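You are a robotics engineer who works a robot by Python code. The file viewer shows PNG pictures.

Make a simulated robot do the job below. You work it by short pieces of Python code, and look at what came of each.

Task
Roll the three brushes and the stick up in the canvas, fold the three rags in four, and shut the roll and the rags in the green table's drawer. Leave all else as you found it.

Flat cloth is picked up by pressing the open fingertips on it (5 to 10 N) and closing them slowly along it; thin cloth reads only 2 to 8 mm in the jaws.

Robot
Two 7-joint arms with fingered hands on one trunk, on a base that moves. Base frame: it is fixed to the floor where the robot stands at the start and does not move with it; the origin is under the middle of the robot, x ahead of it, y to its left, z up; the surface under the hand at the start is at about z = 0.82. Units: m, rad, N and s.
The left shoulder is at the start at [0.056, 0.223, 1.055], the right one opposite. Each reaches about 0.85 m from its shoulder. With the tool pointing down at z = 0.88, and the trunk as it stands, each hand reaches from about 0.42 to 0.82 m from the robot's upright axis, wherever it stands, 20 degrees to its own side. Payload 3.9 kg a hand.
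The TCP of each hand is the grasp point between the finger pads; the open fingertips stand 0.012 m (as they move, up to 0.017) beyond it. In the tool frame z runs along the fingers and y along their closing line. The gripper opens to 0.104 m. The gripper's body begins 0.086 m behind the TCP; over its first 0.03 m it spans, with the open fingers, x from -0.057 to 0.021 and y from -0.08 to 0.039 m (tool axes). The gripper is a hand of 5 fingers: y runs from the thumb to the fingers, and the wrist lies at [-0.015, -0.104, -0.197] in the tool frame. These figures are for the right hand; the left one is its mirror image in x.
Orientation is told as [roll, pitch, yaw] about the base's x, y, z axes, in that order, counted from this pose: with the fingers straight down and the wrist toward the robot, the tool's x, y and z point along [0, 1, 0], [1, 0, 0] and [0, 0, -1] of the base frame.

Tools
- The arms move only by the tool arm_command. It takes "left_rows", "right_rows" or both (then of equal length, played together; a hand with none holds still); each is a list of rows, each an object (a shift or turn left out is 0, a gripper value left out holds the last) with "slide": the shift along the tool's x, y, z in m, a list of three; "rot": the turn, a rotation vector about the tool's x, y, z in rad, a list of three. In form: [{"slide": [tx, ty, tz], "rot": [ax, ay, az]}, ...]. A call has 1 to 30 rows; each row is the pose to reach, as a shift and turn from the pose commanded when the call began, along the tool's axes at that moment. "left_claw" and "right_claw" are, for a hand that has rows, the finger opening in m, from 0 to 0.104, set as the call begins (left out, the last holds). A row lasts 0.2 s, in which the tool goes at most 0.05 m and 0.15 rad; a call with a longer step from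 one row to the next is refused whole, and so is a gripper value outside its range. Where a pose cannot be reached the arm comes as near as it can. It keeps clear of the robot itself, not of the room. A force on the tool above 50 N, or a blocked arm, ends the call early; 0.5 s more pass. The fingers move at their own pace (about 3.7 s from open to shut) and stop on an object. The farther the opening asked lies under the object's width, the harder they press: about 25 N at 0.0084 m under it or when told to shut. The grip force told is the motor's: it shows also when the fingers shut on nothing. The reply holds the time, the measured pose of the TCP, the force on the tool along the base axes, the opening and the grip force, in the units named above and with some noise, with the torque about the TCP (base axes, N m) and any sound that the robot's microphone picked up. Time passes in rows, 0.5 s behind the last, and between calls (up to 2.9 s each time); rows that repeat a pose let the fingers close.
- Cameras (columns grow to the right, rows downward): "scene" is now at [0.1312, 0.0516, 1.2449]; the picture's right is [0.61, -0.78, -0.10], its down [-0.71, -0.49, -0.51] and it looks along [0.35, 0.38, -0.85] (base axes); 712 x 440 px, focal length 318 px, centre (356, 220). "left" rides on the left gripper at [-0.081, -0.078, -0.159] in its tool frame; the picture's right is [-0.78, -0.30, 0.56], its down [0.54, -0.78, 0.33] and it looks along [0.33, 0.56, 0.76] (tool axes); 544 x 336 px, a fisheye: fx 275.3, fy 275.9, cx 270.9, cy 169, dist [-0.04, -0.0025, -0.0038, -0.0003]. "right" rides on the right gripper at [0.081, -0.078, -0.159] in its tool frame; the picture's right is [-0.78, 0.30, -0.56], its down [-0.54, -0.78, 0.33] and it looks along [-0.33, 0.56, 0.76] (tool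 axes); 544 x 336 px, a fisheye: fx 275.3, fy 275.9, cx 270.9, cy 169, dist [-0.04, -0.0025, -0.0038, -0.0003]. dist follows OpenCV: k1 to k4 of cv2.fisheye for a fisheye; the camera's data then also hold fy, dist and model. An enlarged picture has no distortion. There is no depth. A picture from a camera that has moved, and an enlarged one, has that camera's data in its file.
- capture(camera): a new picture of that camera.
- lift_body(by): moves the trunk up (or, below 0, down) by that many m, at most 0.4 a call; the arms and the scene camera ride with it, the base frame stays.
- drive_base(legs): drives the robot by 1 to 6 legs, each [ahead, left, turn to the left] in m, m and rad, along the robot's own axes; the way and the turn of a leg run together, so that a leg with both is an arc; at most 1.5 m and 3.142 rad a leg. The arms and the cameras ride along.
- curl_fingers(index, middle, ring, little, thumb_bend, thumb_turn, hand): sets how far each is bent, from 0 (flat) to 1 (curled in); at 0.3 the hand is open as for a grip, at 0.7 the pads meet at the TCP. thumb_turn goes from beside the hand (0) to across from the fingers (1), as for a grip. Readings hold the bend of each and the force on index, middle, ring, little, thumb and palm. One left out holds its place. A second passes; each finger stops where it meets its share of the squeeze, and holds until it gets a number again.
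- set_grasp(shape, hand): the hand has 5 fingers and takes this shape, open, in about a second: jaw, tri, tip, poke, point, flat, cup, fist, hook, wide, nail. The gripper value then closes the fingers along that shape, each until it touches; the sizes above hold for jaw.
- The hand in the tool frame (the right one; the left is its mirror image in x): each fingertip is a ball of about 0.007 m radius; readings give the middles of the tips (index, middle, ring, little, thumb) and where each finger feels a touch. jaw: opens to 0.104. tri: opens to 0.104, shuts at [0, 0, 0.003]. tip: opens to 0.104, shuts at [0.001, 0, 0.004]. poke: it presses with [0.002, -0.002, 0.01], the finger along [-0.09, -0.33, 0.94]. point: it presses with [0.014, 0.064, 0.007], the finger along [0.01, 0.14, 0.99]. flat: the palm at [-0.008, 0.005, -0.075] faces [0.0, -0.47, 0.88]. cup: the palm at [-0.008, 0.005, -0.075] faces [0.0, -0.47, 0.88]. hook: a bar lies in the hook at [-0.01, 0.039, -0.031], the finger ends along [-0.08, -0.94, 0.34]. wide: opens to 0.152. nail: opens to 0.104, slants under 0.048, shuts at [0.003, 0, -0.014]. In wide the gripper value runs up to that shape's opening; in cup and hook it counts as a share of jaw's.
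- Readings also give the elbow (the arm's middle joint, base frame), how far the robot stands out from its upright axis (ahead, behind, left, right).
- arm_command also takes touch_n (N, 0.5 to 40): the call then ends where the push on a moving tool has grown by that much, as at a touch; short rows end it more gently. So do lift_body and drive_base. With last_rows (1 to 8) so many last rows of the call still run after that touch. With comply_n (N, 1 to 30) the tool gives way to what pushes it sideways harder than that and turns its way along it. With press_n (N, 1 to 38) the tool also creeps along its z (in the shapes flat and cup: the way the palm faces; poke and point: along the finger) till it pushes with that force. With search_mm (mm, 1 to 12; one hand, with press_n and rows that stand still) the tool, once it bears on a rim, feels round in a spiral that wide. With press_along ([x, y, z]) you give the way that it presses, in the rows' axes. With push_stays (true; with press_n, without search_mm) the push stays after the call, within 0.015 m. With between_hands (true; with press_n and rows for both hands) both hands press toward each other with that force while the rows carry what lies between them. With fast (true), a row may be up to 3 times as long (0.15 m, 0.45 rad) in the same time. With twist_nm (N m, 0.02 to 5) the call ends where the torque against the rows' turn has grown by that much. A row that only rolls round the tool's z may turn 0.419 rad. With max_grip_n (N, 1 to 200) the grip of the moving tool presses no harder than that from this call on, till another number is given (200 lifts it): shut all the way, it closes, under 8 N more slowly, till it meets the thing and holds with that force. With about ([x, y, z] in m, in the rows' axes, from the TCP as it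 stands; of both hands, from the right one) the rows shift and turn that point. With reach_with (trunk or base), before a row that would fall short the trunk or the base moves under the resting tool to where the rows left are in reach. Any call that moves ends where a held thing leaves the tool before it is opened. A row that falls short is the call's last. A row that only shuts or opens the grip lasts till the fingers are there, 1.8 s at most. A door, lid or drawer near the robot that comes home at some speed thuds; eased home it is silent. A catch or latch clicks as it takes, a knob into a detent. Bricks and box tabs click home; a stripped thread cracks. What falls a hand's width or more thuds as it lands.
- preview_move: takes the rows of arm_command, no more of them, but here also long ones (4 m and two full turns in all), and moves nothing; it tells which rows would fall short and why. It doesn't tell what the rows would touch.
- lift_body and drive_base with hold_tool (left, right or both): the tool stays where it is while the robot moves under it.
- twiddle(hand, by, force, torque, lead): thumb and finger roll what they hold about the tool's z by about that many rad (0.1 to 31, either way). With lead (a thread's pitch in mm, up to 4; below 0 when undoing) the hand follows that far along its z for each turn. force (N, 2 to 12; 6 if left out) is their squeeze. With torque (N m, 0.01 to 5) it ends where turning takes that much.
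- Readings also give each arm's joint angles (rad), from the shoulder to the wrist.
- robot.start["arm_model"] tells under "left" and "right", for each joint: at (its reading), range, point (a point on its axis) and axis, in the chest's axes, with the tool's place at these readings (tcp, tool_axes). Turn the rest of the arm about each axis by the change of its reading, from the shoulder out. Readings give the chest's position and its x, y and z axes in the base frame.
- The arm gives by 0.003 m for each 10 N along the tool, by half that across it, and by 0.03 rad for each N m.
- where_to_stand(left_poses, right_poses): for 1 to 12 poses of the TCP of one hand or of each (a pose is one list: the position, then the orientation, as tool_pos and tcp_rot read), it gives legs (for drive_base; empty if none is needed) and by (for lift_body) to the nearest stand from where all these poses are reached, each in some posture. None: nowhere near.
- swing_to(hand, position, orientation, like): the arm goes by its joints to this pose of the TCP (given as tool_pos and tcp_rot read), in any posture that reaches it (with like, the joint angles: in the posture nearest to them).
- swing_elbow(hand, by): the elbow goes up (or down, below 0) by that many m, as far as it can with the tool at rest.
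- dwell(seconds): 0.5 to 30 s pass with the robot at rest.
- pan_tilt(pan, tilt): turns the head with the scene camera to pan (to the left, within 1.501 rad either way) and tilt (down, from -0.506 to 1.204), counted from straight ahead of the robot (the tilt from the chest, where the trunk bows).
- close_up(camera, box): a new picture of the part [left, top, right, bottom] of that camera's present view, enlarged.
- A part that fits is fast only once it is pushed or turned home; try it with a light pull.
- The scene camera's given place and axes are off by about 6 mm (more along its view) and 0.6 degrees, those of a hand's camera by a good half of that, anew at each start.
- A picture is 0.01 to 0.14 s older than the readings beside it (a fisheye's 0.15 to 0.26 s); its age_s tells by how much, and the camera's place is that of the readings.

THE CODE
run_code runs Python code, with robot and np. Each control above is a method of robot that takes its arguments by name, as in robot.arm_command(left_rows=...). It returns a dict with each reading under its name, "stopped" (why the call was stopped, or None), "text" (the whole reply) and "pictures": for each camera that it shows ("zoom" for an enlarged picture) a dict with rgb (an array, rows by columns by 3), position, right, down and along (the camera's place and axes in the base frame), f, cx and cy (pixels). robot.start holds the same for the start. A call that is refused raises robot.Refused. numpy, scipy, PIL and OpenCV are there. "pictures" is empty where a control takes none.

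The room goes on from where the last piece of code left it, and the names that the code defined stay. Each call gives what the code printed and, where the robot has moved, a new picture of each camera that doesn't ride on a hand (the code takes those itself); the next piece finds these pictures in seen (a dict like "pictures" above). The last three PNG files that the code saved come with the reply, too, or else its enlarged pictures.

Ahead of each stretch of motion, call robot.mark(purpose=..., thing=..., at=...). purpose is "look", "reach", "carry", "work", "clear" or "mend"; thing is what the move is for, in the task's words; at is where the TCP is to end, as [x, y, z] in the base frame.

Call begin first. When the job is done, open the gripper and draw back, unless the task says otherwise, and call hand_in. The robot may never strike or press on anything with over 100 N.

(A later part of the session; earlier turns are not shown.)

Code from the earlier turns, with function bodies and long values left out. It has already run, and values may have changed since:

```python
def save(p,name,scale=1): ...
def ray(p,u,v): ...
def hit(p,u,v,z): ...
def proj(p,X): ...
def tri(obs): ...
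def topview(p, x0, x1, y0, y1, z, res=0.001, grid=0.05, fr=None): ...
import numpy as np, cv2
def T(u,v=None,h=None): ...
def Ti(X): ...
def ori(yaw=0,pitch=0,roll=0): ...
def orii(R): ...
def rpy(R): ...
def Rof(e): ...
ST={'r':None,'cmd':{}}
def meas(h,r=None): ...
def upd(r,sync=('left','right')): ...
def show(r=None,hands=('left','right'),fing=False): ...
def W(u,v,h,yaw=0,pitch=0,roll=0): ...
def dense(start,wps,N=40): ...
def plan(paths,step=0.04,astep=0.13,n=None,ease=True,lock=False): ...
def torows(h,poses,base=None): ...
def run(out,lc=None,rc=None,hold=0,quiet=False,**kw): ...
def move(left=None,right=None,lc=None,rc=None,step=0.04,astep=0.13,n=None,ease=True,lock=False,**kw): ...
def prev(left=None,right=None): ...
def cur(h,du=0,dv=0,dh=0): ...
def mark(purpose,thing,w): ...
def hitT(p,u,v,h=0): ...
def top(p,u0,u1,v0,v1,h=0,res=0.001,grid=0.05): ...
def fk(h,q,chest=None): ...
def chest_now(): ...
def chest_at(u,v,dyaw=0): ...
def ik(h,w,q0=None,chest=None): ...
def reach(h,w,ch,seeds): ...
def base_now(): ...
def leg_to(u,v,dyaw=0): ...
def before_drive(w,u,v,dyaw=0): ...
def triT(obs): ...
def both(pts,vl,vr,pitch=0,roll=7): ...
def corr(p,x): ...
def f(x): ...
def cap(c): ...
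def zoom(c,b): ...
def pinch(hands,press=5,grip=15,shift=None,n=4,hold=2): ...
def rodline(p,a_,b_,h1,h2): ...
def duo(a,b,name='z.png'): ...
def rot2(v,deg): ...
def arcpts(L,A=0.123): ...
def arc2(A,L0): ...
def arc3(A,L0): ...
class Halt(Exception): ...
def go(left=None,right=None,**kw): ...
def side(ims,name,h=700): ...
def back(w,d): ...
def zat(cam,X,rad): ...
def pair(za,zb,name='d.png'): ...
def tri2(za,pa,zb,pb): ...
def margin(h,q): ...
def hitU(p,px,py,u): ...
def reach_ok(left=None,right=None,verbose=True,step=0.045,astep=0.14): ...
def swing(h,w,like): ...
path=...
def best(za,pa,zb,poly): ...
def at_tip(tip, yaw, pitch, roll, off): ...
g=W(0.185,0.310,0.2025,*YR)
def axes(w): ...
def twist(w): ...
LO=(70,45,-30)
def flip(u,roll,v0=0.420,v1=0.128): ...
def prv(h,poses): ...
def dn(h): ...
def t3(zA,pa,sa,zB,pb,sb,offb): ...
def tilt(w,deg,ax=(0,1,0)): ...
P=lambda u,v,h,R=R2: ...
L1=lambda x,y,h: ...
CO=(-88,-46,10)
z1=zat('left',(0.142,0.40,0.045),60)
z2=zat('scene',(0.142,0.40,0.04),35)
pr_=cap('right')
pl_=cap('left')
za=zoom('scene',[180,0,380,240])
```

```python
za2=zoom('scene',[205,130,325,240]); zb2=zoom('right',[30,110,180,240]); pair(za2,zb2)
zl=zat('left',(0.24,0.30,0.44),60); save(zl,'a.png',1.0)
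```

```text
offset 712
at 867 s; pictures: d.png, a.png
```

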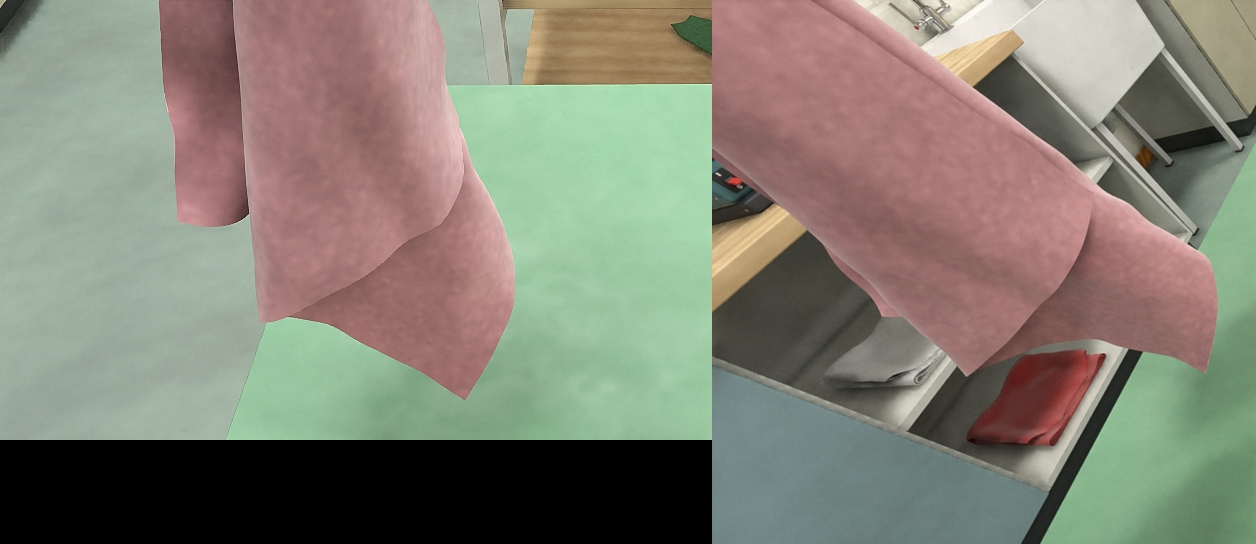

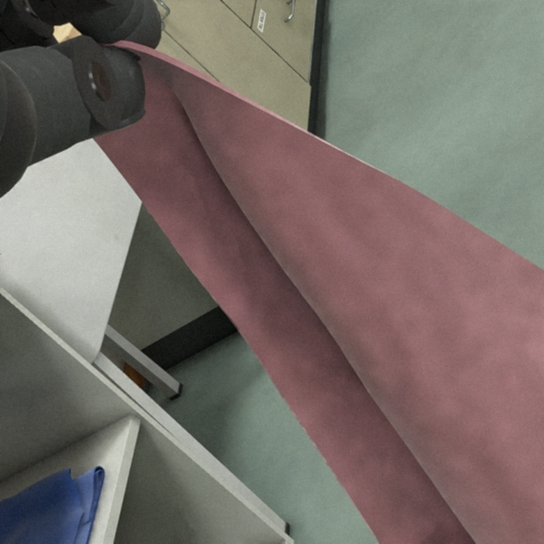

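```python
print('ridge bottom',tri2(za2,(262,322),zb2,(968,376)))
print('C',tri2(za2,(465,399),zb2,(1206,373)))
print('B?',tri2(za2,(178,219),zb2,(883,316)))
low=[(968,376),(1000,345),(1030,315),(1060,285),(1082,250),(1092,205),(1088,188)]
for pa in [(330,295),(400,246),(440,222),(460,190),(464,150)]: print('low',pa,best(za2,pa,zb2,low))
back=[(1100,187),(1140,215),(1205,254),(1217,290),(1213,340),(1206,373)]
for pa in [(485,185),(513,255),(512,310)]: print('back',pa,best(za2,pa,zb2,back))
z3=zat('right',(0.27,0.24,0.18),28); z4=zoom('scene',[265,135,310,190]); pair(z4,z3)
```

```text
ridge bottom (array([0.1816, 0.3326, 0.1551]), [0.0007, 0.0007])
C (array([0.2353, 0.2667, 0.0526]), [0.0001, 0.0001])
B? (array([0.1972, 0.3603, 0.198 ]), [0.0009, 0.0009])
low (330, 295) ((array([0.1809, 0.3008, 0.1698]), [0.0001, 0.0001]), array([980.1379, 364.2414]))
low (400, 246) ((array([0.2045, 0.2747, 0.177 ]), [0.0, 0.0]), array([1027.931,  317.069]))
low (440, 222) ((array([0.2134, 0.2582, 0.1829]), [0.0, 0.0]), array([1049.6552,  295.3448]))
low (460, 190) ((array([0.2325, 0.2519, 0.1857]), [0.0, 0.0]), array([1073.6552,  263.2759]))
low (464, 150) ((array([0.2548, 0.2523, 0.1912]), [0.0, 0.0]), array([1087.1724,  226.7241]))
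back (485, 185) ((array([0.2896, 0.2522, 0.1473]), [0.0003, 0.0003]), array([1166.8966,  231.1379]))
back (513, 255) ((array([0.2824, 0.2415, 0.1085]), [0.0002, 0.0002]), array([1211.6207,  273.8621]))
back (512, 310) ((array([0.2615, 0.2418, 0.0904]), [0.0002, 0.0002]), array([1215.2069,  312.4138]))
offset 712
at 867 s; pictures: d.png
```

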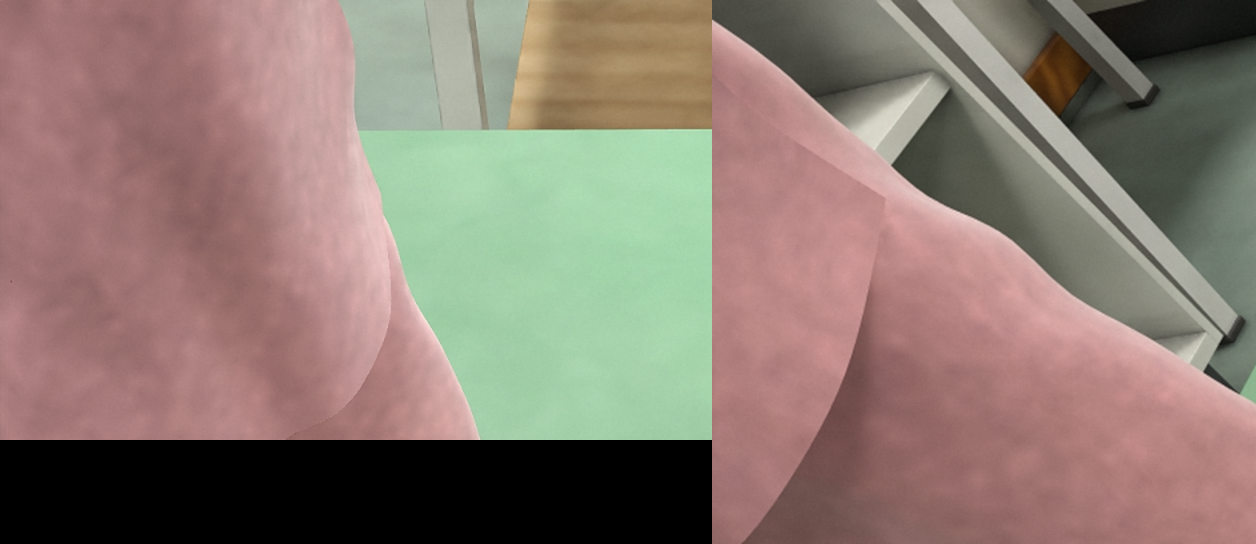

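```python
apex=np.array([0.245,0.301,0.480])
def on_sphere(p,px,py,r):
    us=np.linspace(0.1,0.4,1200); P_=np.array([hitU(p,px,py,u) for u in us[::10]])
    d=np.linalg.norm(P_-apex,axis=1)-r; i=np.where(np.diff(np.sign(d))!=0)[0]
    return [np.round(P_[k]+(P_[k+1]-P_[k])*d[k]/(d[k]-d[k+1]),4) for k in i]
z5=zoom('scene',[210,150,255,200]); z6=zat('right',(0.197,0.36,0.2),22); pair(z5,z6)
B=np.array([0.1972,0.3603,0.198]); r0=np.linalg.norm(B-apex); print(r0)
for px,s in [((178,219),0),((195,225),0.01),((215,226),0.02),((235,222),0.033),((248,213),0.045)]:
    print(px,on_sphere(za2,*px,np.hypot(r0,s)))
```

```text
offset 712
0.2921049982454939
(178, 219) [array([0.1954, 0.3596, 0.1982])]
(195, 225) [array([0.1929, 0.3524, 0.197 ])]
(215, 226) [array([0.195 , 0.3454, 0.195 ])]
(235, 222) [array([0.2017, 0.3398, 0.1919])]
(248, 213) [array([0.212 , 0.3378, 0.1886])]
at 867 s; pictures: d.png
```

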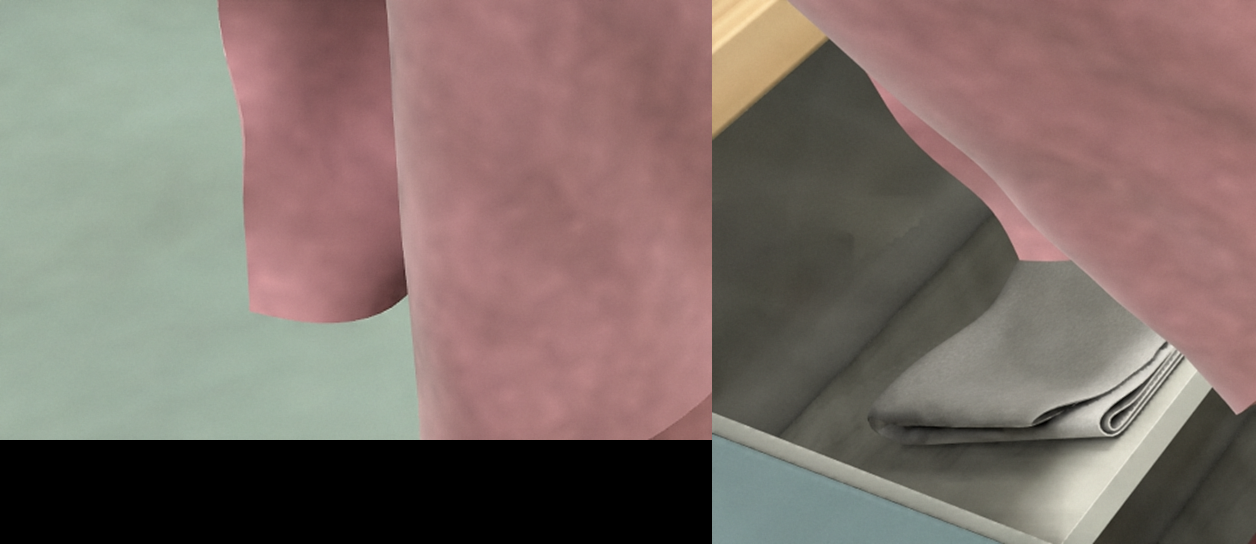

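```python
qL=np.array(ST['r']['left_joint angles']); qR=np.array(ST['r']['right_joint angles'])
def sweep(h,q,pos,yaws,pitch,roll):
    best_=None
    for y in yaws:
        q2,e=ik(h,W(*pos,y,pitch,roll),q0=q)
        if e>2e-3 or margin(h,q2)<0.025: break
        q=q2; best_=(y,np.round(q,2).tolist())
    return best_
for u in (0.16,0.26):
  for v in (0.1,0.2,0.3,0.4):
    print(u,v,'L',[(p_,r_,(sweep('left',qL,(u,v,0.47),range(0,130,10),p_,r_) or [None])[0]) for p_,r_ in [(-45,10),(-45,-10),(-20,-10),(-20,-30),(0,-30),(25,-30)]],
      'R',[(r_,(sweep('right',qR,(u-0.07,v,0.2),range(-10,-160,-10),0,r_) or [None])[0]) for r_ in (50,70,90)])
```

```text
0.16 0.1 L [(-45, 10, 30), (-45, -10, 50), (-20, -10, 60), (-20, -30, 70), (0, -30, 80), (25, -30, 110)] R [(50, -140), (70, -20), (90, -30)]
0.16 0.2 L [(-45, 10, 50), (-45, -10, 70), (-20, -10, 80), (-20, -30, 90), (0, -30, 100), (25, -30, 120)] R [(50, -100), (70, -10), (90, -20)]
0.16 0.3 L [(-45, 10, 60), (-45, -10, 80), (-20, -10, 90), (-20, -30, 100), (0, -30, 110), (25, -30, 120)] R [(50, -70), (70, None), (90, -10)]
0.16 0.4 L [(-45, 10, 70), (-45, -10, 80), (-20, -10, 90), (-20, -30, 110), (0, -30, 120), (25, -30, 120)] R [(50, -40), (70, None), (90, None)]
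0.26 0.1 L [(-45, 10, 30), (-45, -10, 40), (-20, -10, 40), (-20, -30, 60), (0, -30, 60), (25, -30, None)] R [(50, -130), (70, -20), (90, -30)]
0.26 0.2 L [(-45, 10, 50), (-45, -10, 70), (-20, -10, 60), (-20, -30, 90), (0, -30, 90), (25, -30, None)] R [(50, -100), (70, -10), (90, -20)]
0.26 0.3 L [(-45, 10, 70), (-45, -10, 80), (-20, -10, 80), (-20, -30, 100), (0, -30, 100), (25, -30, None)] R [(50, -70), (70, -10), (90, -10)]
0.26 0.4 L [(-45, 10, 80), (-45, -10, 100), (-20, -10, 90), (-20, -30, 110), (0, -30, 110), (25, -30, None)] R [(50, -40), (70, None), (90, None)]
at 867 s; pictures: none, as the robot has not moved
```

```python
for e_ in [(0.26,0.28,0.485,75,-42,-5),(0.26,0.30,0.485,80,-42,-10),(0.26,0.28,0.485,70,-42,-5)]:
    ok=reach_ok(left=[W(0.25,0.29,0.485,35,-42,4),W(*e_)])
    if ok: break
print(e_)
go(left=[W(0.25,0.29,0.485,35,-42,4),W(*e_)],hold=4)
print(Ti(ST['r']['left_elbow']))
za2=zoom('scene',[200,110,350,240]); zb2=zoom('right',[20,90,190,240]); pair(za2,zb2)
```

```text
(0.26, 0.28, 0.485, 75, -42, -5)
left uvh [0.2604 0.2797 0.4855] ypr [ 74.8 -42.1  -5. ] F [0.2 1.1 0.1] w 0.0 gf 15.4 ff [0.1, 0.0, 0.0, 0.1, 0.0, 0.0] q [ 2.25 -0.24 -2.02  0.55  0.9  -2.02  1.48]
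  > left joints allow a turn about the tool's z of: [2.443, 0.0]
[-0.0498  0.2796  0.482 ]
offset 712
at 871 s; pictures: scene, d.png
```

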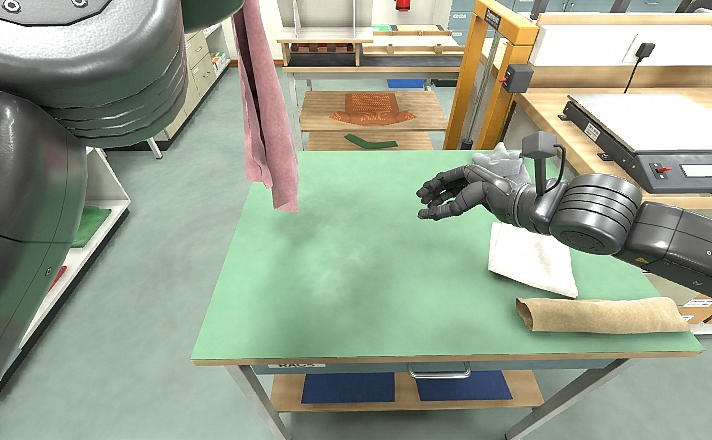

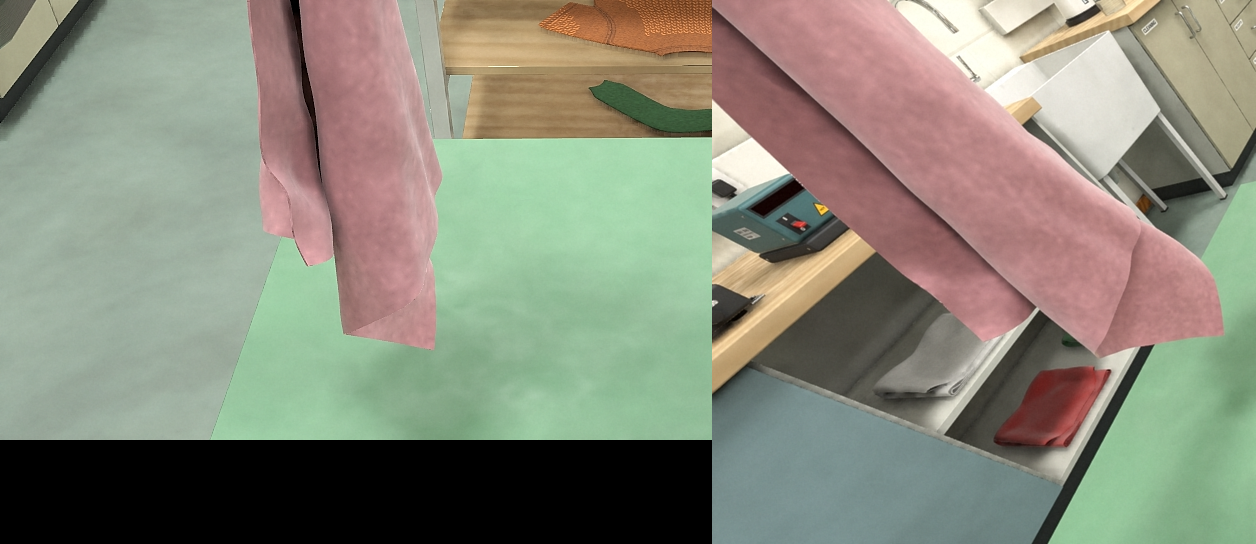

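```python
print('B',tri2(za2,(308,265),zb2,(986,341)))
print('ridge bottom',tri2(za2,(344,333),zb2,(1100,356)))
hem=[(986,341),(960,318),(925,290),(880,252),(830,208),(770,155),(714,107)]
for pa in [(297,240),(288,205),(275,175),(262,145),(258,80)]: print('hem',pa,best(za2,pa,zb2,hem))
print('low',best(za2,(331,260),zb2,[(986,341),(1010,330),(1035,310)]))
ridge=[(1100,356),(1035,308),(960,240),(900,180),(800,90)]
for pa in [(335,260),(325,200),(318,140)]: print('ridge',pa,best(za2,pa,zb2,ridge))
z5=zoom('scene',[235,150,290,200]); z6=zat('right',(0.21,0.30,0.2),25); pair(z5,z6)
```

```text
B (array([0.1916, 0.2932, 0.195 ]), [0.0011, 0.0011])
ridge bottom (array([0.2221, 0.2936, 0.1248]), [0.0017, 0.0017])
hem (297, 240) ((array([0.1958, 0.297 , 0.2056]), [0.0001, 0.0001]), array([970.7586, 327.5172]))
hem (288, 205) ((array([0.1996, 0.2985, 0.2228]), [0.0001, 0.0001]), array([945.5172, 306.4138]))
hem (275, 175) ((array([0.2035, 0.3024, 0.2367]), [0.0002, 0.0002]), array([921.8966, 287.3793]))
hem (262, 145) ((array([0.2076, 0.3063, 0.25  ]), [0.0002, 0.0002]), array([898.6207, 267.7241]))
hem (258, 80) ((array([0.2119, 0.3023, 0.2805]), [0.0, 0.0]), array([845.5172, 221.6552]))
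low ((array([0.1874, 0.2803, 0.2008]), [0.0007, 0.0007]), array([986., 341.]))
ridge (335, 260) ((array([0.2233, 0.2899, 0.172 ]), [0.0, 0.0]), array([1052.931 ,  321.2414]))
ridge (325, 200) ((array([0.2268, 0.2893, 0.2064]), [0.0004, 0.0004]), array([1011.7241,  286.8966]))
ridge (318, 140) ((array([0.2305, 0.2875, 0.2389]), [0.0001, 0.0001]), array([967.7586, 247.0345]))
offset 712
at 873 s; pictures: d.png
```

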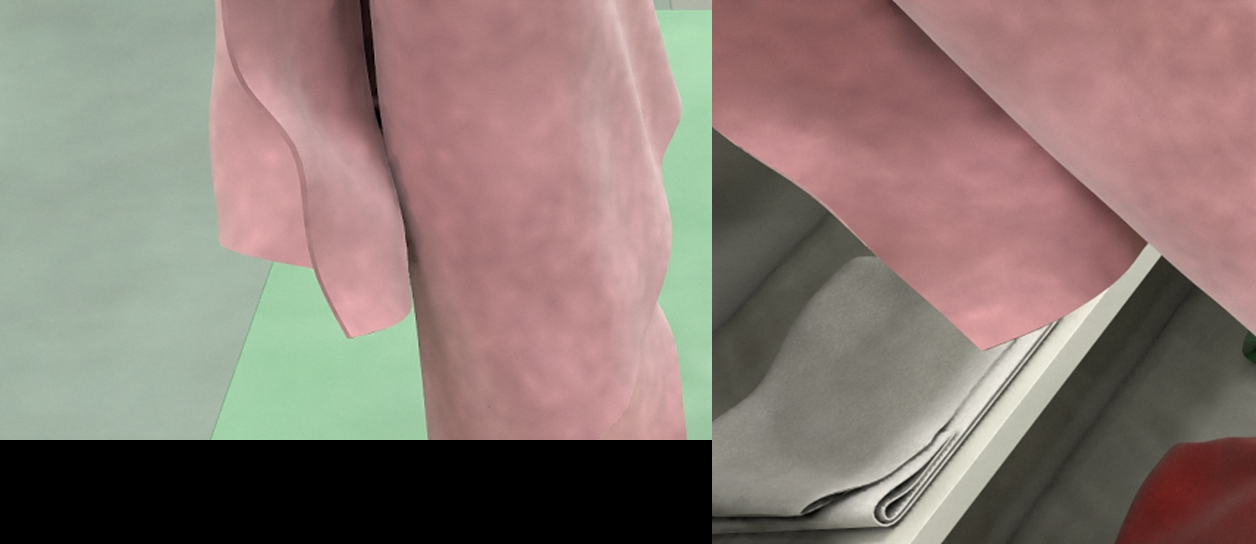

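```python
for yaw in (-75,-68,-60):
    YR=(yaw,0,52); g=W(0.209,0.293,0.212,*YR); pre=back(g,0.045)
    path=[W(0.135,0.16,0.215,-40,0,54),back(g,0.08),pre]
    t=prv('right',path+[g]).split('\n')[0]; print(yaw,Ti(pre[0]).round(3),t[:200])
    if t.startswith('every'): break
mark('reach','pink rag',g)
go(right=path,rc=0.034,step=0.035,hold=2)
z5=zoom('scene',[225,140,315,215]); z6=zat('right',(0.20,0.293,0.205),60); pair(z5,z6)
```

```text
Traceback (most recent call last):
  File "code254", line 3, in <module>
    YR=(yaw,0,52); g=W(0.209,0.293,0.212,*YR); pre=back(g,0.045)
                                                   ~~~~^^^^^^^^^
TypeError: 'list' object is not callable
at 873 s; pictures: none, as the robot has not moved
```

```python
def back(w,d): return (w[0]-d*w[1][:,2], w[1])
for yaw in (-75,-68,-60):
    YR=(yaw,0,52); g=W(0.209,0.293,0.212,*YR); pre=back(g,0.045)
    path=[W(0.135,0.16,0.215,-40,0,54),back(g,0.08),pre]
    t=prv('right',path+[g]).split('\n')[0]; print(yaw,Ti(pre[0]).round(3),t[:200])
    if t.startswith('every'): break
assert t.startswith('every')
mark('reach','pink rag',g)
go(right=path,rc=0.034,step=0.035,hold=2)
z5=zoom('scene',[225,140,315,215]); z6=zat('right',(0.20,0.293,0.205),60); pair(z5,z6)
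```

```text
-75 [0.175 0.284 0.24 ] right hand would fall short: row 2 (row 2: the arm would meet the other arm; short by 0.004 m and 0.017 rad; another posture of the arm reaches the last pose; with reach_with the robot looks for a pla
-68 [0.176 0.28  0.24 ] every row is in reach
right uvh [0.1758 0.2792 0.2397] ypr [-68.1  -0.2  51.8] F [-0.1 -0.7 -0.4] w 0.0348 gf 0.0 ff [0.0, 0.0, 0.0, 0.0, 0.1, 0.1] q [ 1.89 -0.2  -1.68  1.5  -2.28  1.9  -0.07]
  > right joints allow a turn about the tool's z of: [4.014, -1.571]
offset 712
at 877 s; pictures: scene, d.png
```

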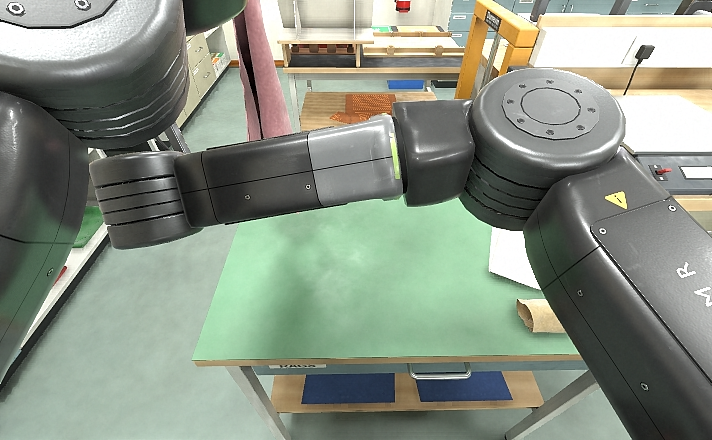

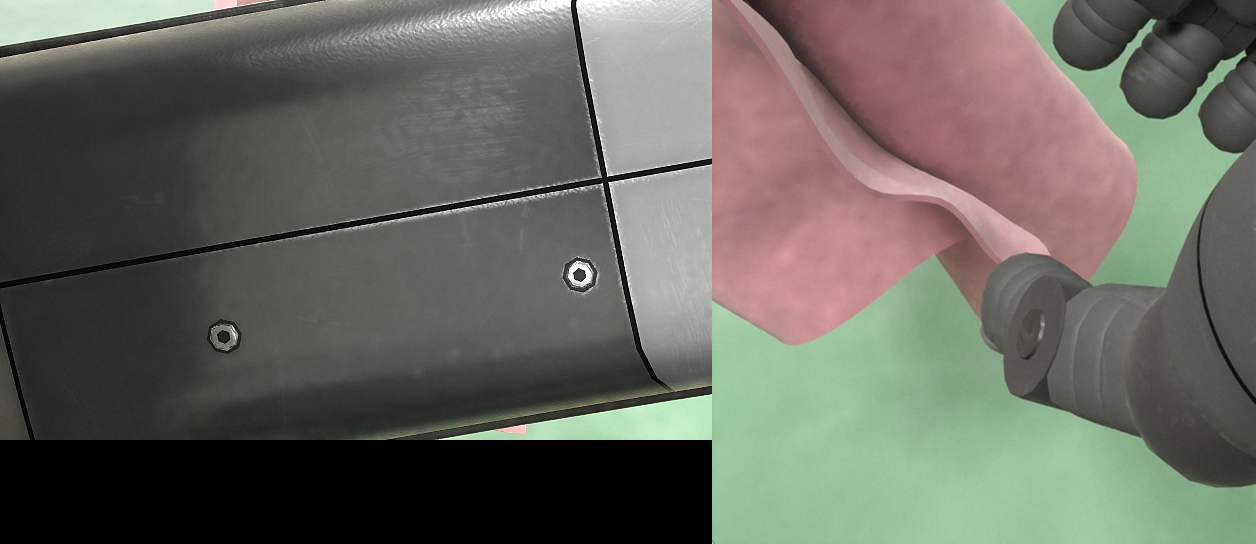

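```python
for X in [(0.1916,0.2932,0.195),(0.1958,0.297,0.2056),(0.1996,0.2985,0.2228),(0.2035,0.3024,0.2367),(0.2076,0.3063,0.25)]:
    print(np.round(np.array(proj(z6,T(*X)))[:2]+[712,0]))
go(right=[W(0.193,0.289,0.222,*YR),W(0.209,0.294,0.211,*YR)],step=0.014,hold=1)
z6=zat('right',(0.205,0.293,0.21),60); save(z6,'a.png',1.3)
for X in [(0.1916,0.2932,0.195),(0.1958,0.297,0.2056),(0.1996,0.2985,0.2228),(0.209,0.294,0.211)]:
    print(np.round(np.array(proj(z6,T(*X)))[:2]*1.3))
```

```text
[1039.  285.]
[997. 268.]
[949. 226.]
[894. 199.]
[835. 169.]
right uvh [0.2097 0.2939 0.2114] ypr [-68.1   0.2  52.4] F [-0.2 -1.2 -0.6] w 0.0348 gf 0.0 ff [0.1, 0.0, 0.0, 0.0, 0.0, 0.1] q [ 1.82 -0.25 -1.71  1.35 -2.37  1.82 -0.12]
  > right joints allow a turn about the tool's z of: [4.014, -1.396]
[455. 433.]
[393. 404.]
[326. 334.]
[319. 317.]
at 879 s; pictures: scene, a.png
```

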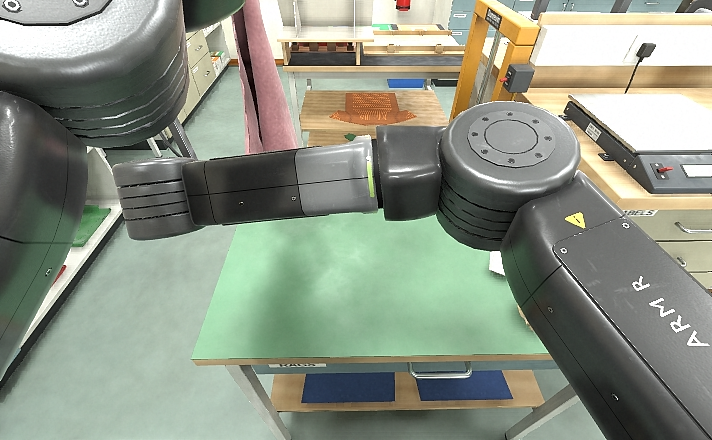

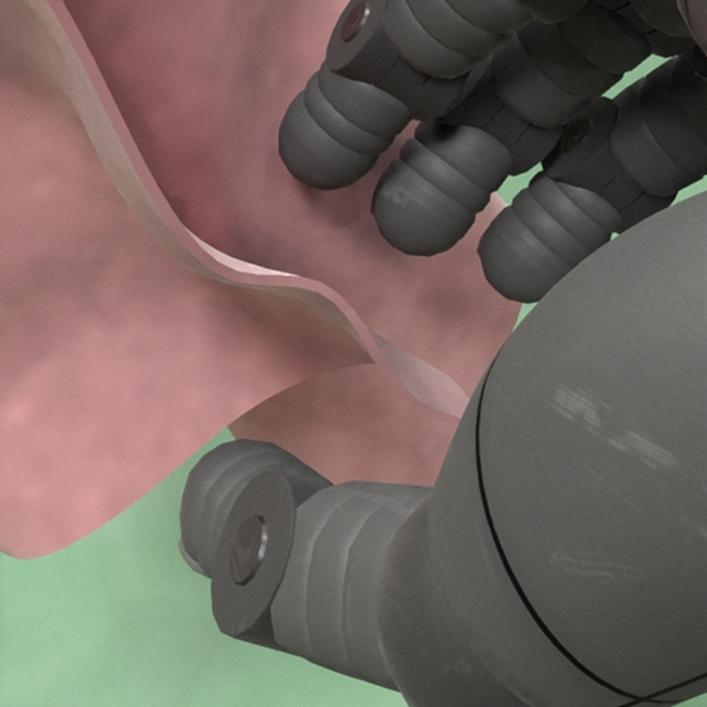

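```python
move(right=[W(0.208,0.294,0.210,*YR)],n=1,rc=0.0,hold=6,max_grip_n=15)
z6=zat('right',(0.205,0.293,0.21),70); save(z6,'a.png',1.3)
```

```text
right uvh [0.2074 0.2948 0.2097] ypr [-68.1  -0.1  51.5] F [-0.4 -0.9 -0.1] w 0.0 gf 0.1 ff [0.0, 0.1, 0.0, 0.0, 0.0, 0.0] q [ 1.82 -0.26 -1.71  1.34 -2.35  1.82 -0.13]
  > right joints allow a turn about the tool's z of: [4.014, -1.396]
at 882 s; pictures: scene, a.png
```

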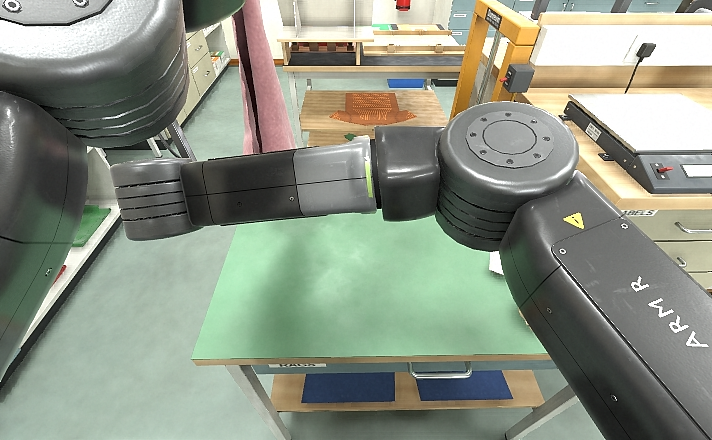

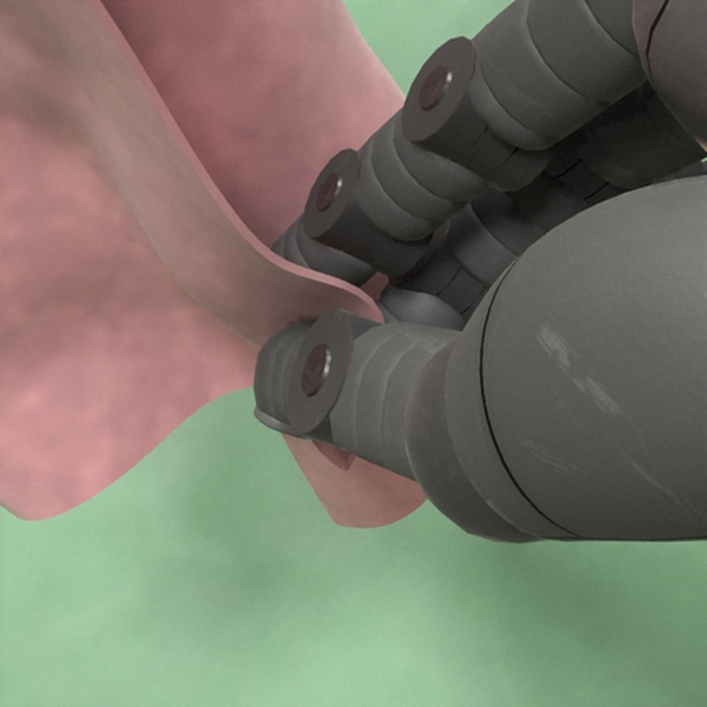

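```python
LP=[W(0.235,0.32,0.465,73,-22,-12),W(0.14,0.385,0.415,70,20,-24),W(0.05,0.415,0.335,*LO)]
RP=[W(0.17,0.21,0.24,-45,0,48),W(0.10,0.155,0.30,-15,5,20),W(0.05,0.14,0.335,0,10,0)]
out=plan({'left':LP,'right':RP},step=0.035,astep=0.12,lock=True)
print([round(float(np.linalg.norm(a[0]-b[0])),3) for a,b in zip(out['left'],out['right'])])
mark('work','pink rag',LP[-1])
go(left=LP,right=RP,step=0.035,astep=0.12,lock=True,hold=3)
za=zoom('scene',[60,120,400,350]); zb=zoom('right',[10,10,300,260]); pair(za,zb)
```

```text
[0.275, 0.266, 0.261, 0.259, 0.256, 0.255, 0.255, 0.256, 0.258, 0.259, 0.261, 0.264, 0.268, 0.272, 0.275]
left uvh [0.0495 0.4151 0.3343] ypr [ 70.4  44.8 -29.8] F [-0.5  0.7  0.4] w 0.0 gf 14.4 ff [0.1, 0.1, 0.1, 0.0, 0.0, 0.0] q [ 2.53  1.28 -1.82  2.05  1.95 -1.6   2.4 ]
right uvh [0.0502 0.1384 0.3347] ypr [-0.1  9.9  0.1] F [ 0.3 -0.1 -0.4] w 0.0 gf 14.4 ff [0.1, 0.0, 0.1, 0.0, 0.0, 0.1] q [ 2.21  0.37 -1.43  1.79 -1.45  1.71 -1.71]
  > left joints allow a turn about the tool's z of: [2.443, -1.222]
  > right joints allow a turn about the tool's z of: [1.571, -1.222]
offset 712
at 888 s; pictures: scene, d.png
```

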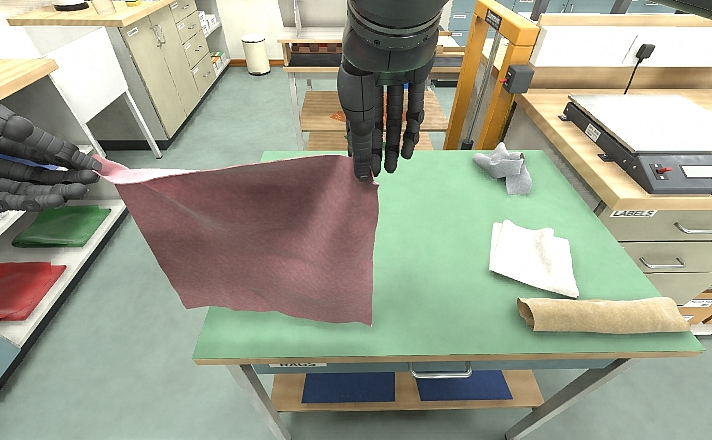

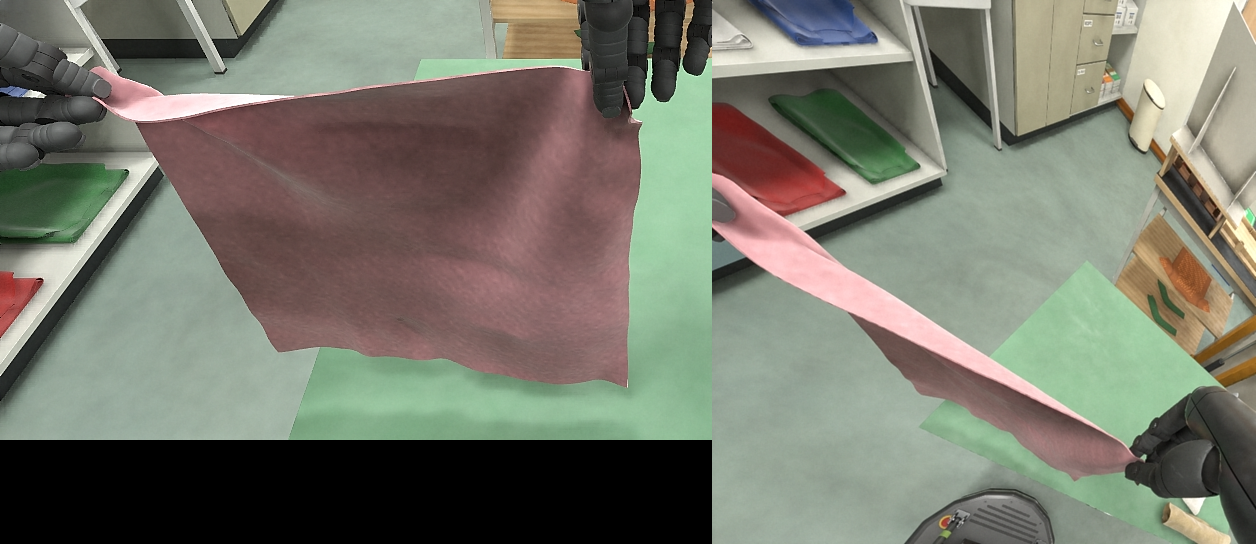

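```python
BL=tri2(za,(279,351),zb,(919,392)); BR=tri2(za,(627,387),zb,(1075,480)); print(BL,BR,np.linalg.norm(BL[0]-BR[0]))
z1=zoom('scene',[50,130,160,220]); z2=zoom('scene',[320,130,410,210]); side([z1['rgb'],z2['rgb']],'a.png',h=500)
```

```text
(array([0.0422, 0.4016, 0.0895]), [0.0073, 0.0073]) (array([0.0331, 0.1186, 0.043 ]), [0.0025, 0.0025]) 0.2869086762193707
[(809, 1.136), (809, 1.136)]
at 889 s; pictures: a.png
```

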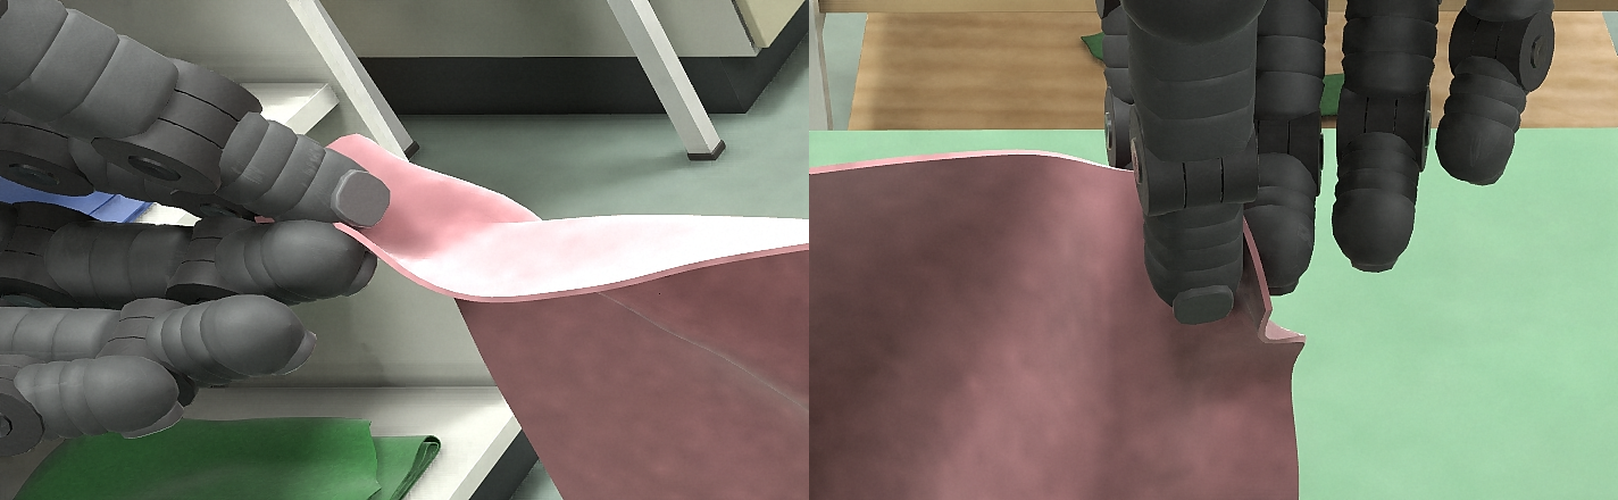

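```python
go(left=[W(0.04,0.438,0.293,*LO)],right=[W(0.04,0.162,0.320,0,10,0)],step=0.015,lock=True,hold=4)
za=zoom('scene',[60,120,400,360]); zb=zoom('right',[10,10,300,260]); pair(za,zb)
```

```text
left uvh [0.0398 0.4377 0.2933] ypr [ 70.1  45.4 -30.1] F [0.1 0.6 0.5] w 0.0 gf 14.8 ff [0.0, 0.0, 0.0, 0.1, 0.1, 0.0] q [ 2.48  1.42 -1.84  2.13  1.88 -1.56  2.35]
right uvh [0.0397 0.162  0.3197] ypr [-0.1  9.9  0.1] F [-0.4 -0.6 -0.7] w 0.0 gf 14.4 ff [0.1, 0.0, 0.1, 0.0, 0.1, 0.1] q [ 2.21  0.31 -1.46  1.81 -1.46  1.68 -1.64]
  > left joints allow a turn about the tool's z of: [2.443, -1.047]
  > right joints allow a turn about the tool's z of: [1.571, -1.222]
offset 712
at 892 s; pictures: scene, d.png
```

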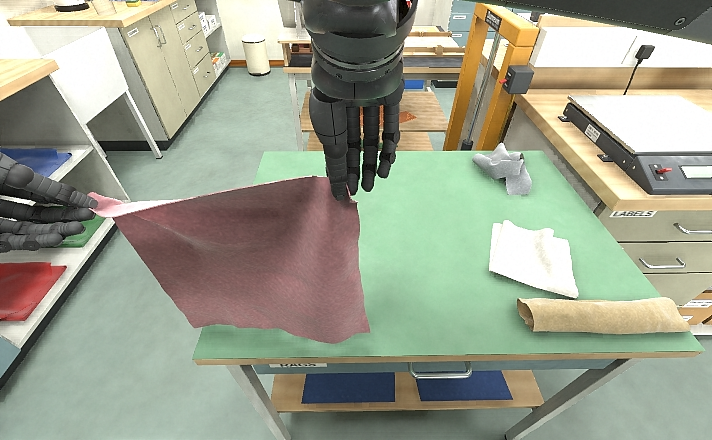

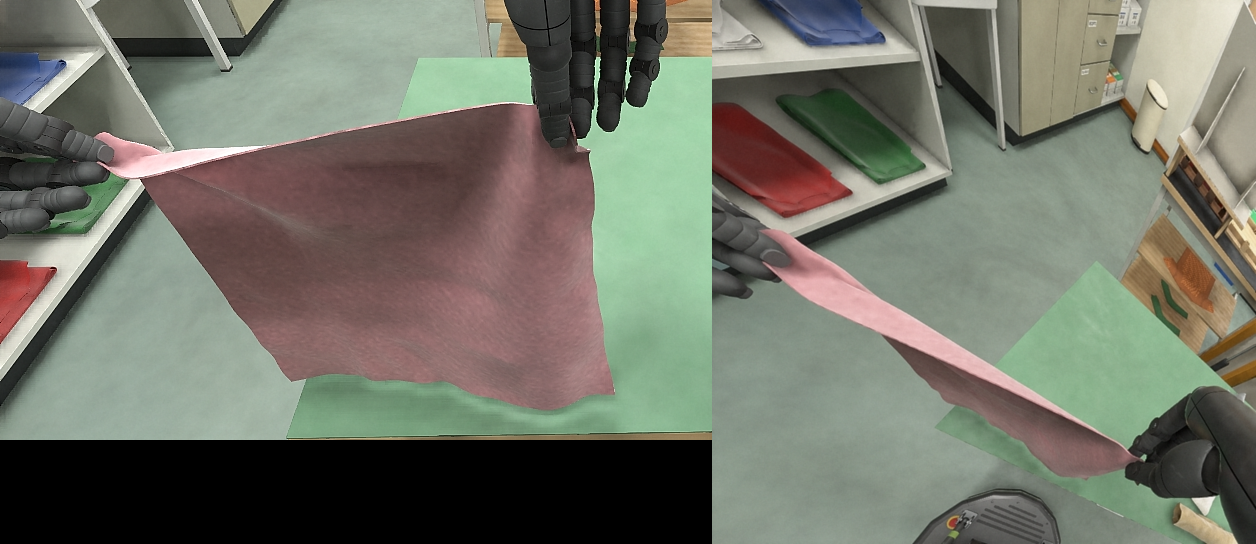

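```python
edge=[(925,378),(944,400),(962,406),(985,423),(1020,440),(1040,462),(1060,476),(1090,478),(1125,470)]
for pa in [(291,381),(340,374),(440,382),(545,410),(614,393)]:
    print(pa,best(za,pa,zb,edge), [np.round(hitU(za,*pa,u),3) for u in (0.03,0.045)])
```

```text
(291, 381) ((array([0.0479, 0.4178, 0.0033]), [0.0002, 0.0002]), array([952.069 , 402.6897])) [array([0.03 , 0.4  , 0.038]), array([0.045, 0.415, 0.009])]
(340, 374) ((array([0.0435, 0.3655, 0.024 ]), [0.0003, 0.0003]), array([977.069 , 417.1379])) [array([0.03 , 0.354, 0.049]), array([0.045, 0.366, 0.021])]
(440, 382) ((array([0.0426, 0.2774, 0.0095]), [0.0002, 0.0002]), array([1022.069 ,  442.2759])) [array([0.03 , 0.271, 0.034]), array([0.045, 0.278, 0.005])]
(545, 410) ((array([0.0177, 0.1792, 0.0044]), [0.0001, 0.0001]), array([1057.931 ,  474.5517])) [array([ 0.03 ,  0.181, -0.022]), array([ 0.045,  0.182, -0.054])]
(614, 393) ((array([ 0.0407,  0.1151, -0.0109]), [0.0003, 0.0003]), array([1085.8621,  477.7241])) [array([0.03 , 0.116, 0.011]), array([ 0.045,  0.114, -0.019])]
at 892 s; pictures: none, as the robot has not moved
```

```python
go(left=[W(0.04,0.454,0.298,*LO)],right=[W(0.04,0.178,0.325,0,10,0)],n=3,lock=True,hold=1,quiet=True)
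Lp=[(0.062,0.454,0.279),(0.10,0.452,0.255),(0.165,0.443,0.215),(0.236,0.433,0.155),(0.278,0.426,0.104)]
Rp=[(0.065,0.178,0.305),(0.105,0.176,0.28),(0.175,0.166,0.235),(0.252,0.154,0.17),(0.298,0.147,0.113)]
mark('work','pink rag',W(*Lp[-1],*LO))
go(left=[W(*x,*LO) for x in Lp],right=[W(*x,0,10,0) for x in Rp],step=0.022,lock=True,hold=1)
za=zoom('scene',[150,170,420,380]); save(za,'b.png',1.5)
```

```text
left uvh [0.2773 0.427  0.1028] ypr [ 70.2  45.1 -29.9] F [-0.1  0.1  0.3] w 0.0 gf 15.5 ff [0.1, 0.0, 0.0, 0.1, 0.0, 0.0] q [ 1.88  0.88 -2.01  1.38  1.8  -0.94  2.02]
right uvh [0.2979 0.1461 0.113 ] ypr [-0.1  9.9 -0. ] F [-0.3 -0.2 -0.5] w 0.0 gf 15.0 ff [0.1, 0.0, 0.0, 0.1, 0.1, 0.1] q [ 1.74  0.09 -1.7   0.95 -1.79  1.22 -2.23]
  > left joints allow a turn about the tool's z of: [1.047, -1.047]
  > right joints allow a turn about the tool's z of: [0.698, -0.524]
at 898 s; pictures: scene, b.png
```

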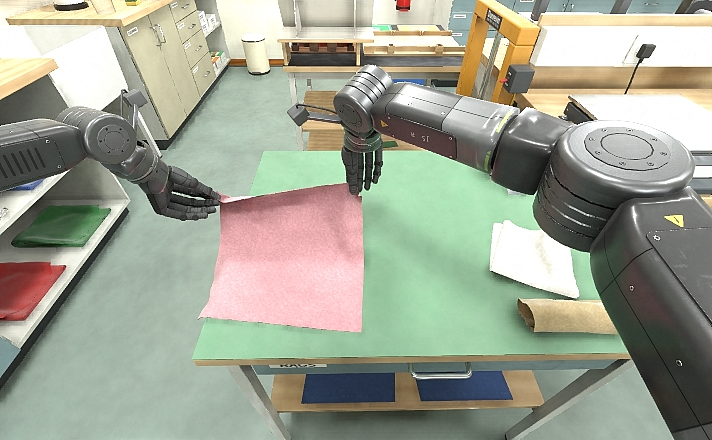

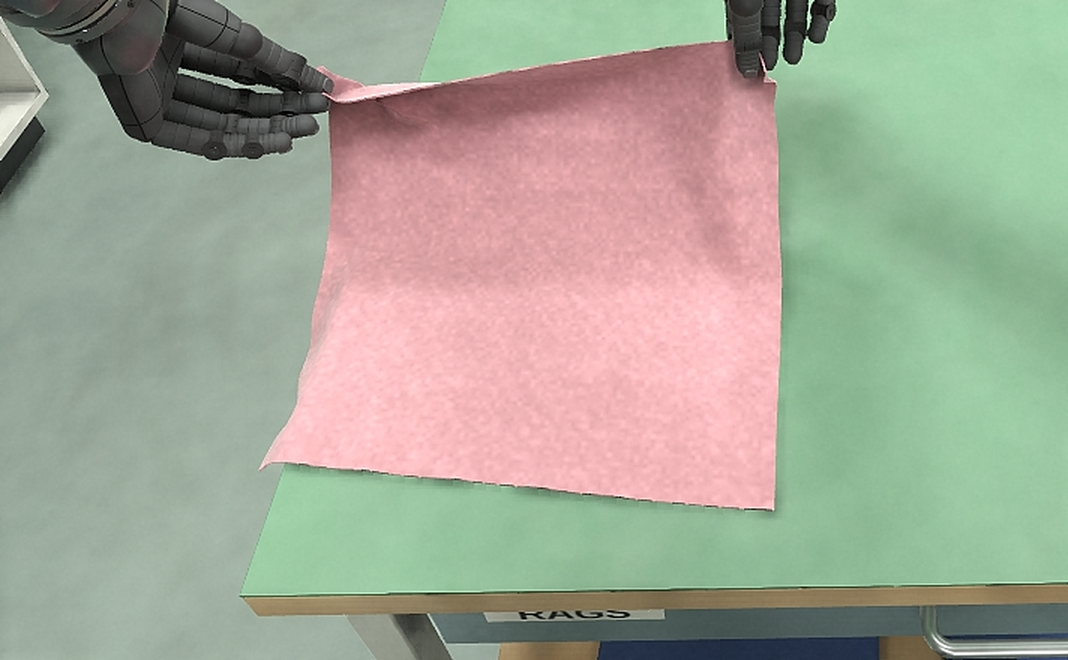

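```python
for nm,px,h in [('BL',(260,470),-0.005),('BL2',(284,463),0.002),('Bmid',(530,489),0.002),('BR',(774,511),0.002),('R',(779,400),0.002),('R2',(781,300),0.004),('L',(298,390),0.0),('L2',(312,330),0.0)]:
    print(nm,np.round(hitT(za,px[0]/1.5,px[1]/1.5,h),4))
pl_=cap('left'); save(pl_,'a.png',1.6)
```

```text
BL [ 0.0688  0.4209 -0.005 ]
BL2 [0.0691 0.4055 0.002 ]
Bmid [0.0525 0.2659 0.002 ]
BR [0.0387 0.1318 0.002 ]
R [0.1082 0.1269 0.002 ]
R2 [0.1812 0.1234 0.004 ]
L [0.1179 0.4136 0.    ]
L2 [0.1616 0.4186 0.    ]
at 898 s; pictures: a.png
```

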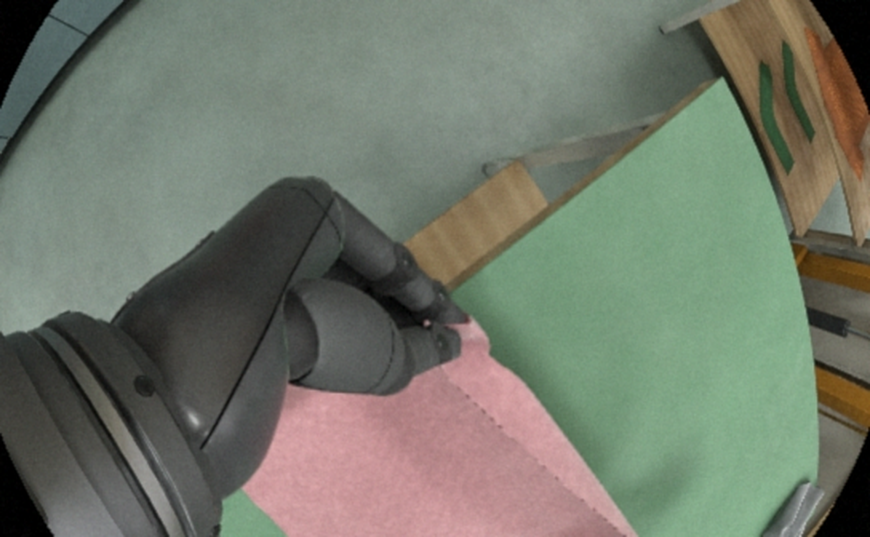

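```python
Lp=[W(0.236,0.423,0.128,*LO),W(0.172,0.421,0.106,*LO),W(0.118,0.420,0.064,*LO),W(0.085,0.419,0.036,*LO)]
Rp=[W(0.240,0.143,0.135,0,5,0),W(0.160,0.141,0.11,-2,-5,0),W(0.098,0.140,0.06,-4,-15,0),W(0.062,0.139,0.025,-5,-22,0)]
mark('work','pink rag',Lp[-1])
go(left=Lp,right=Rp,step=0.02,lock=True,hold=1)
za=zoom('scene',[130,200,420,390]); save(za,'b.png',1.5)
zl=cap('left'); zr=cap('right'); side([zl['rgb'],zr['rgb']],'a.png',h=500)
```

```text
left uvh [0.0848 0.4191 0.0362] ypr [ 69.8  45.  -29.9] F [-0.6  0.5  0.5] w 0.0 gf 15.1 ff [0.0, 0.0, 0.1, 0.0, 0.0, 0.0] q [ 1.89  1.34 -2.15  2.14  1.27 -0.87  2.47]
right uvh [0.0618 0.1389 0.0249] ypr [ -4.9 -22.   -0.1] F [-0.3 -0.6 -0.1] w 0.0 gf 14.4 ff [0.0, 0.0, 0.1, 0.0, 0.0, 0.0] q [ 1.64  0.16 -2.1   2.19 -2.71  1.81 -0.88]
  > left joints allow a turn about the tool's z of: [1.047, -1.92]
  > right joints allow a turn about the tool's z of: [5.236, -0.524]
[(810, 1.488), (810, 1.488)]
at 904 s; pictures: scene, b.png, a.png
```

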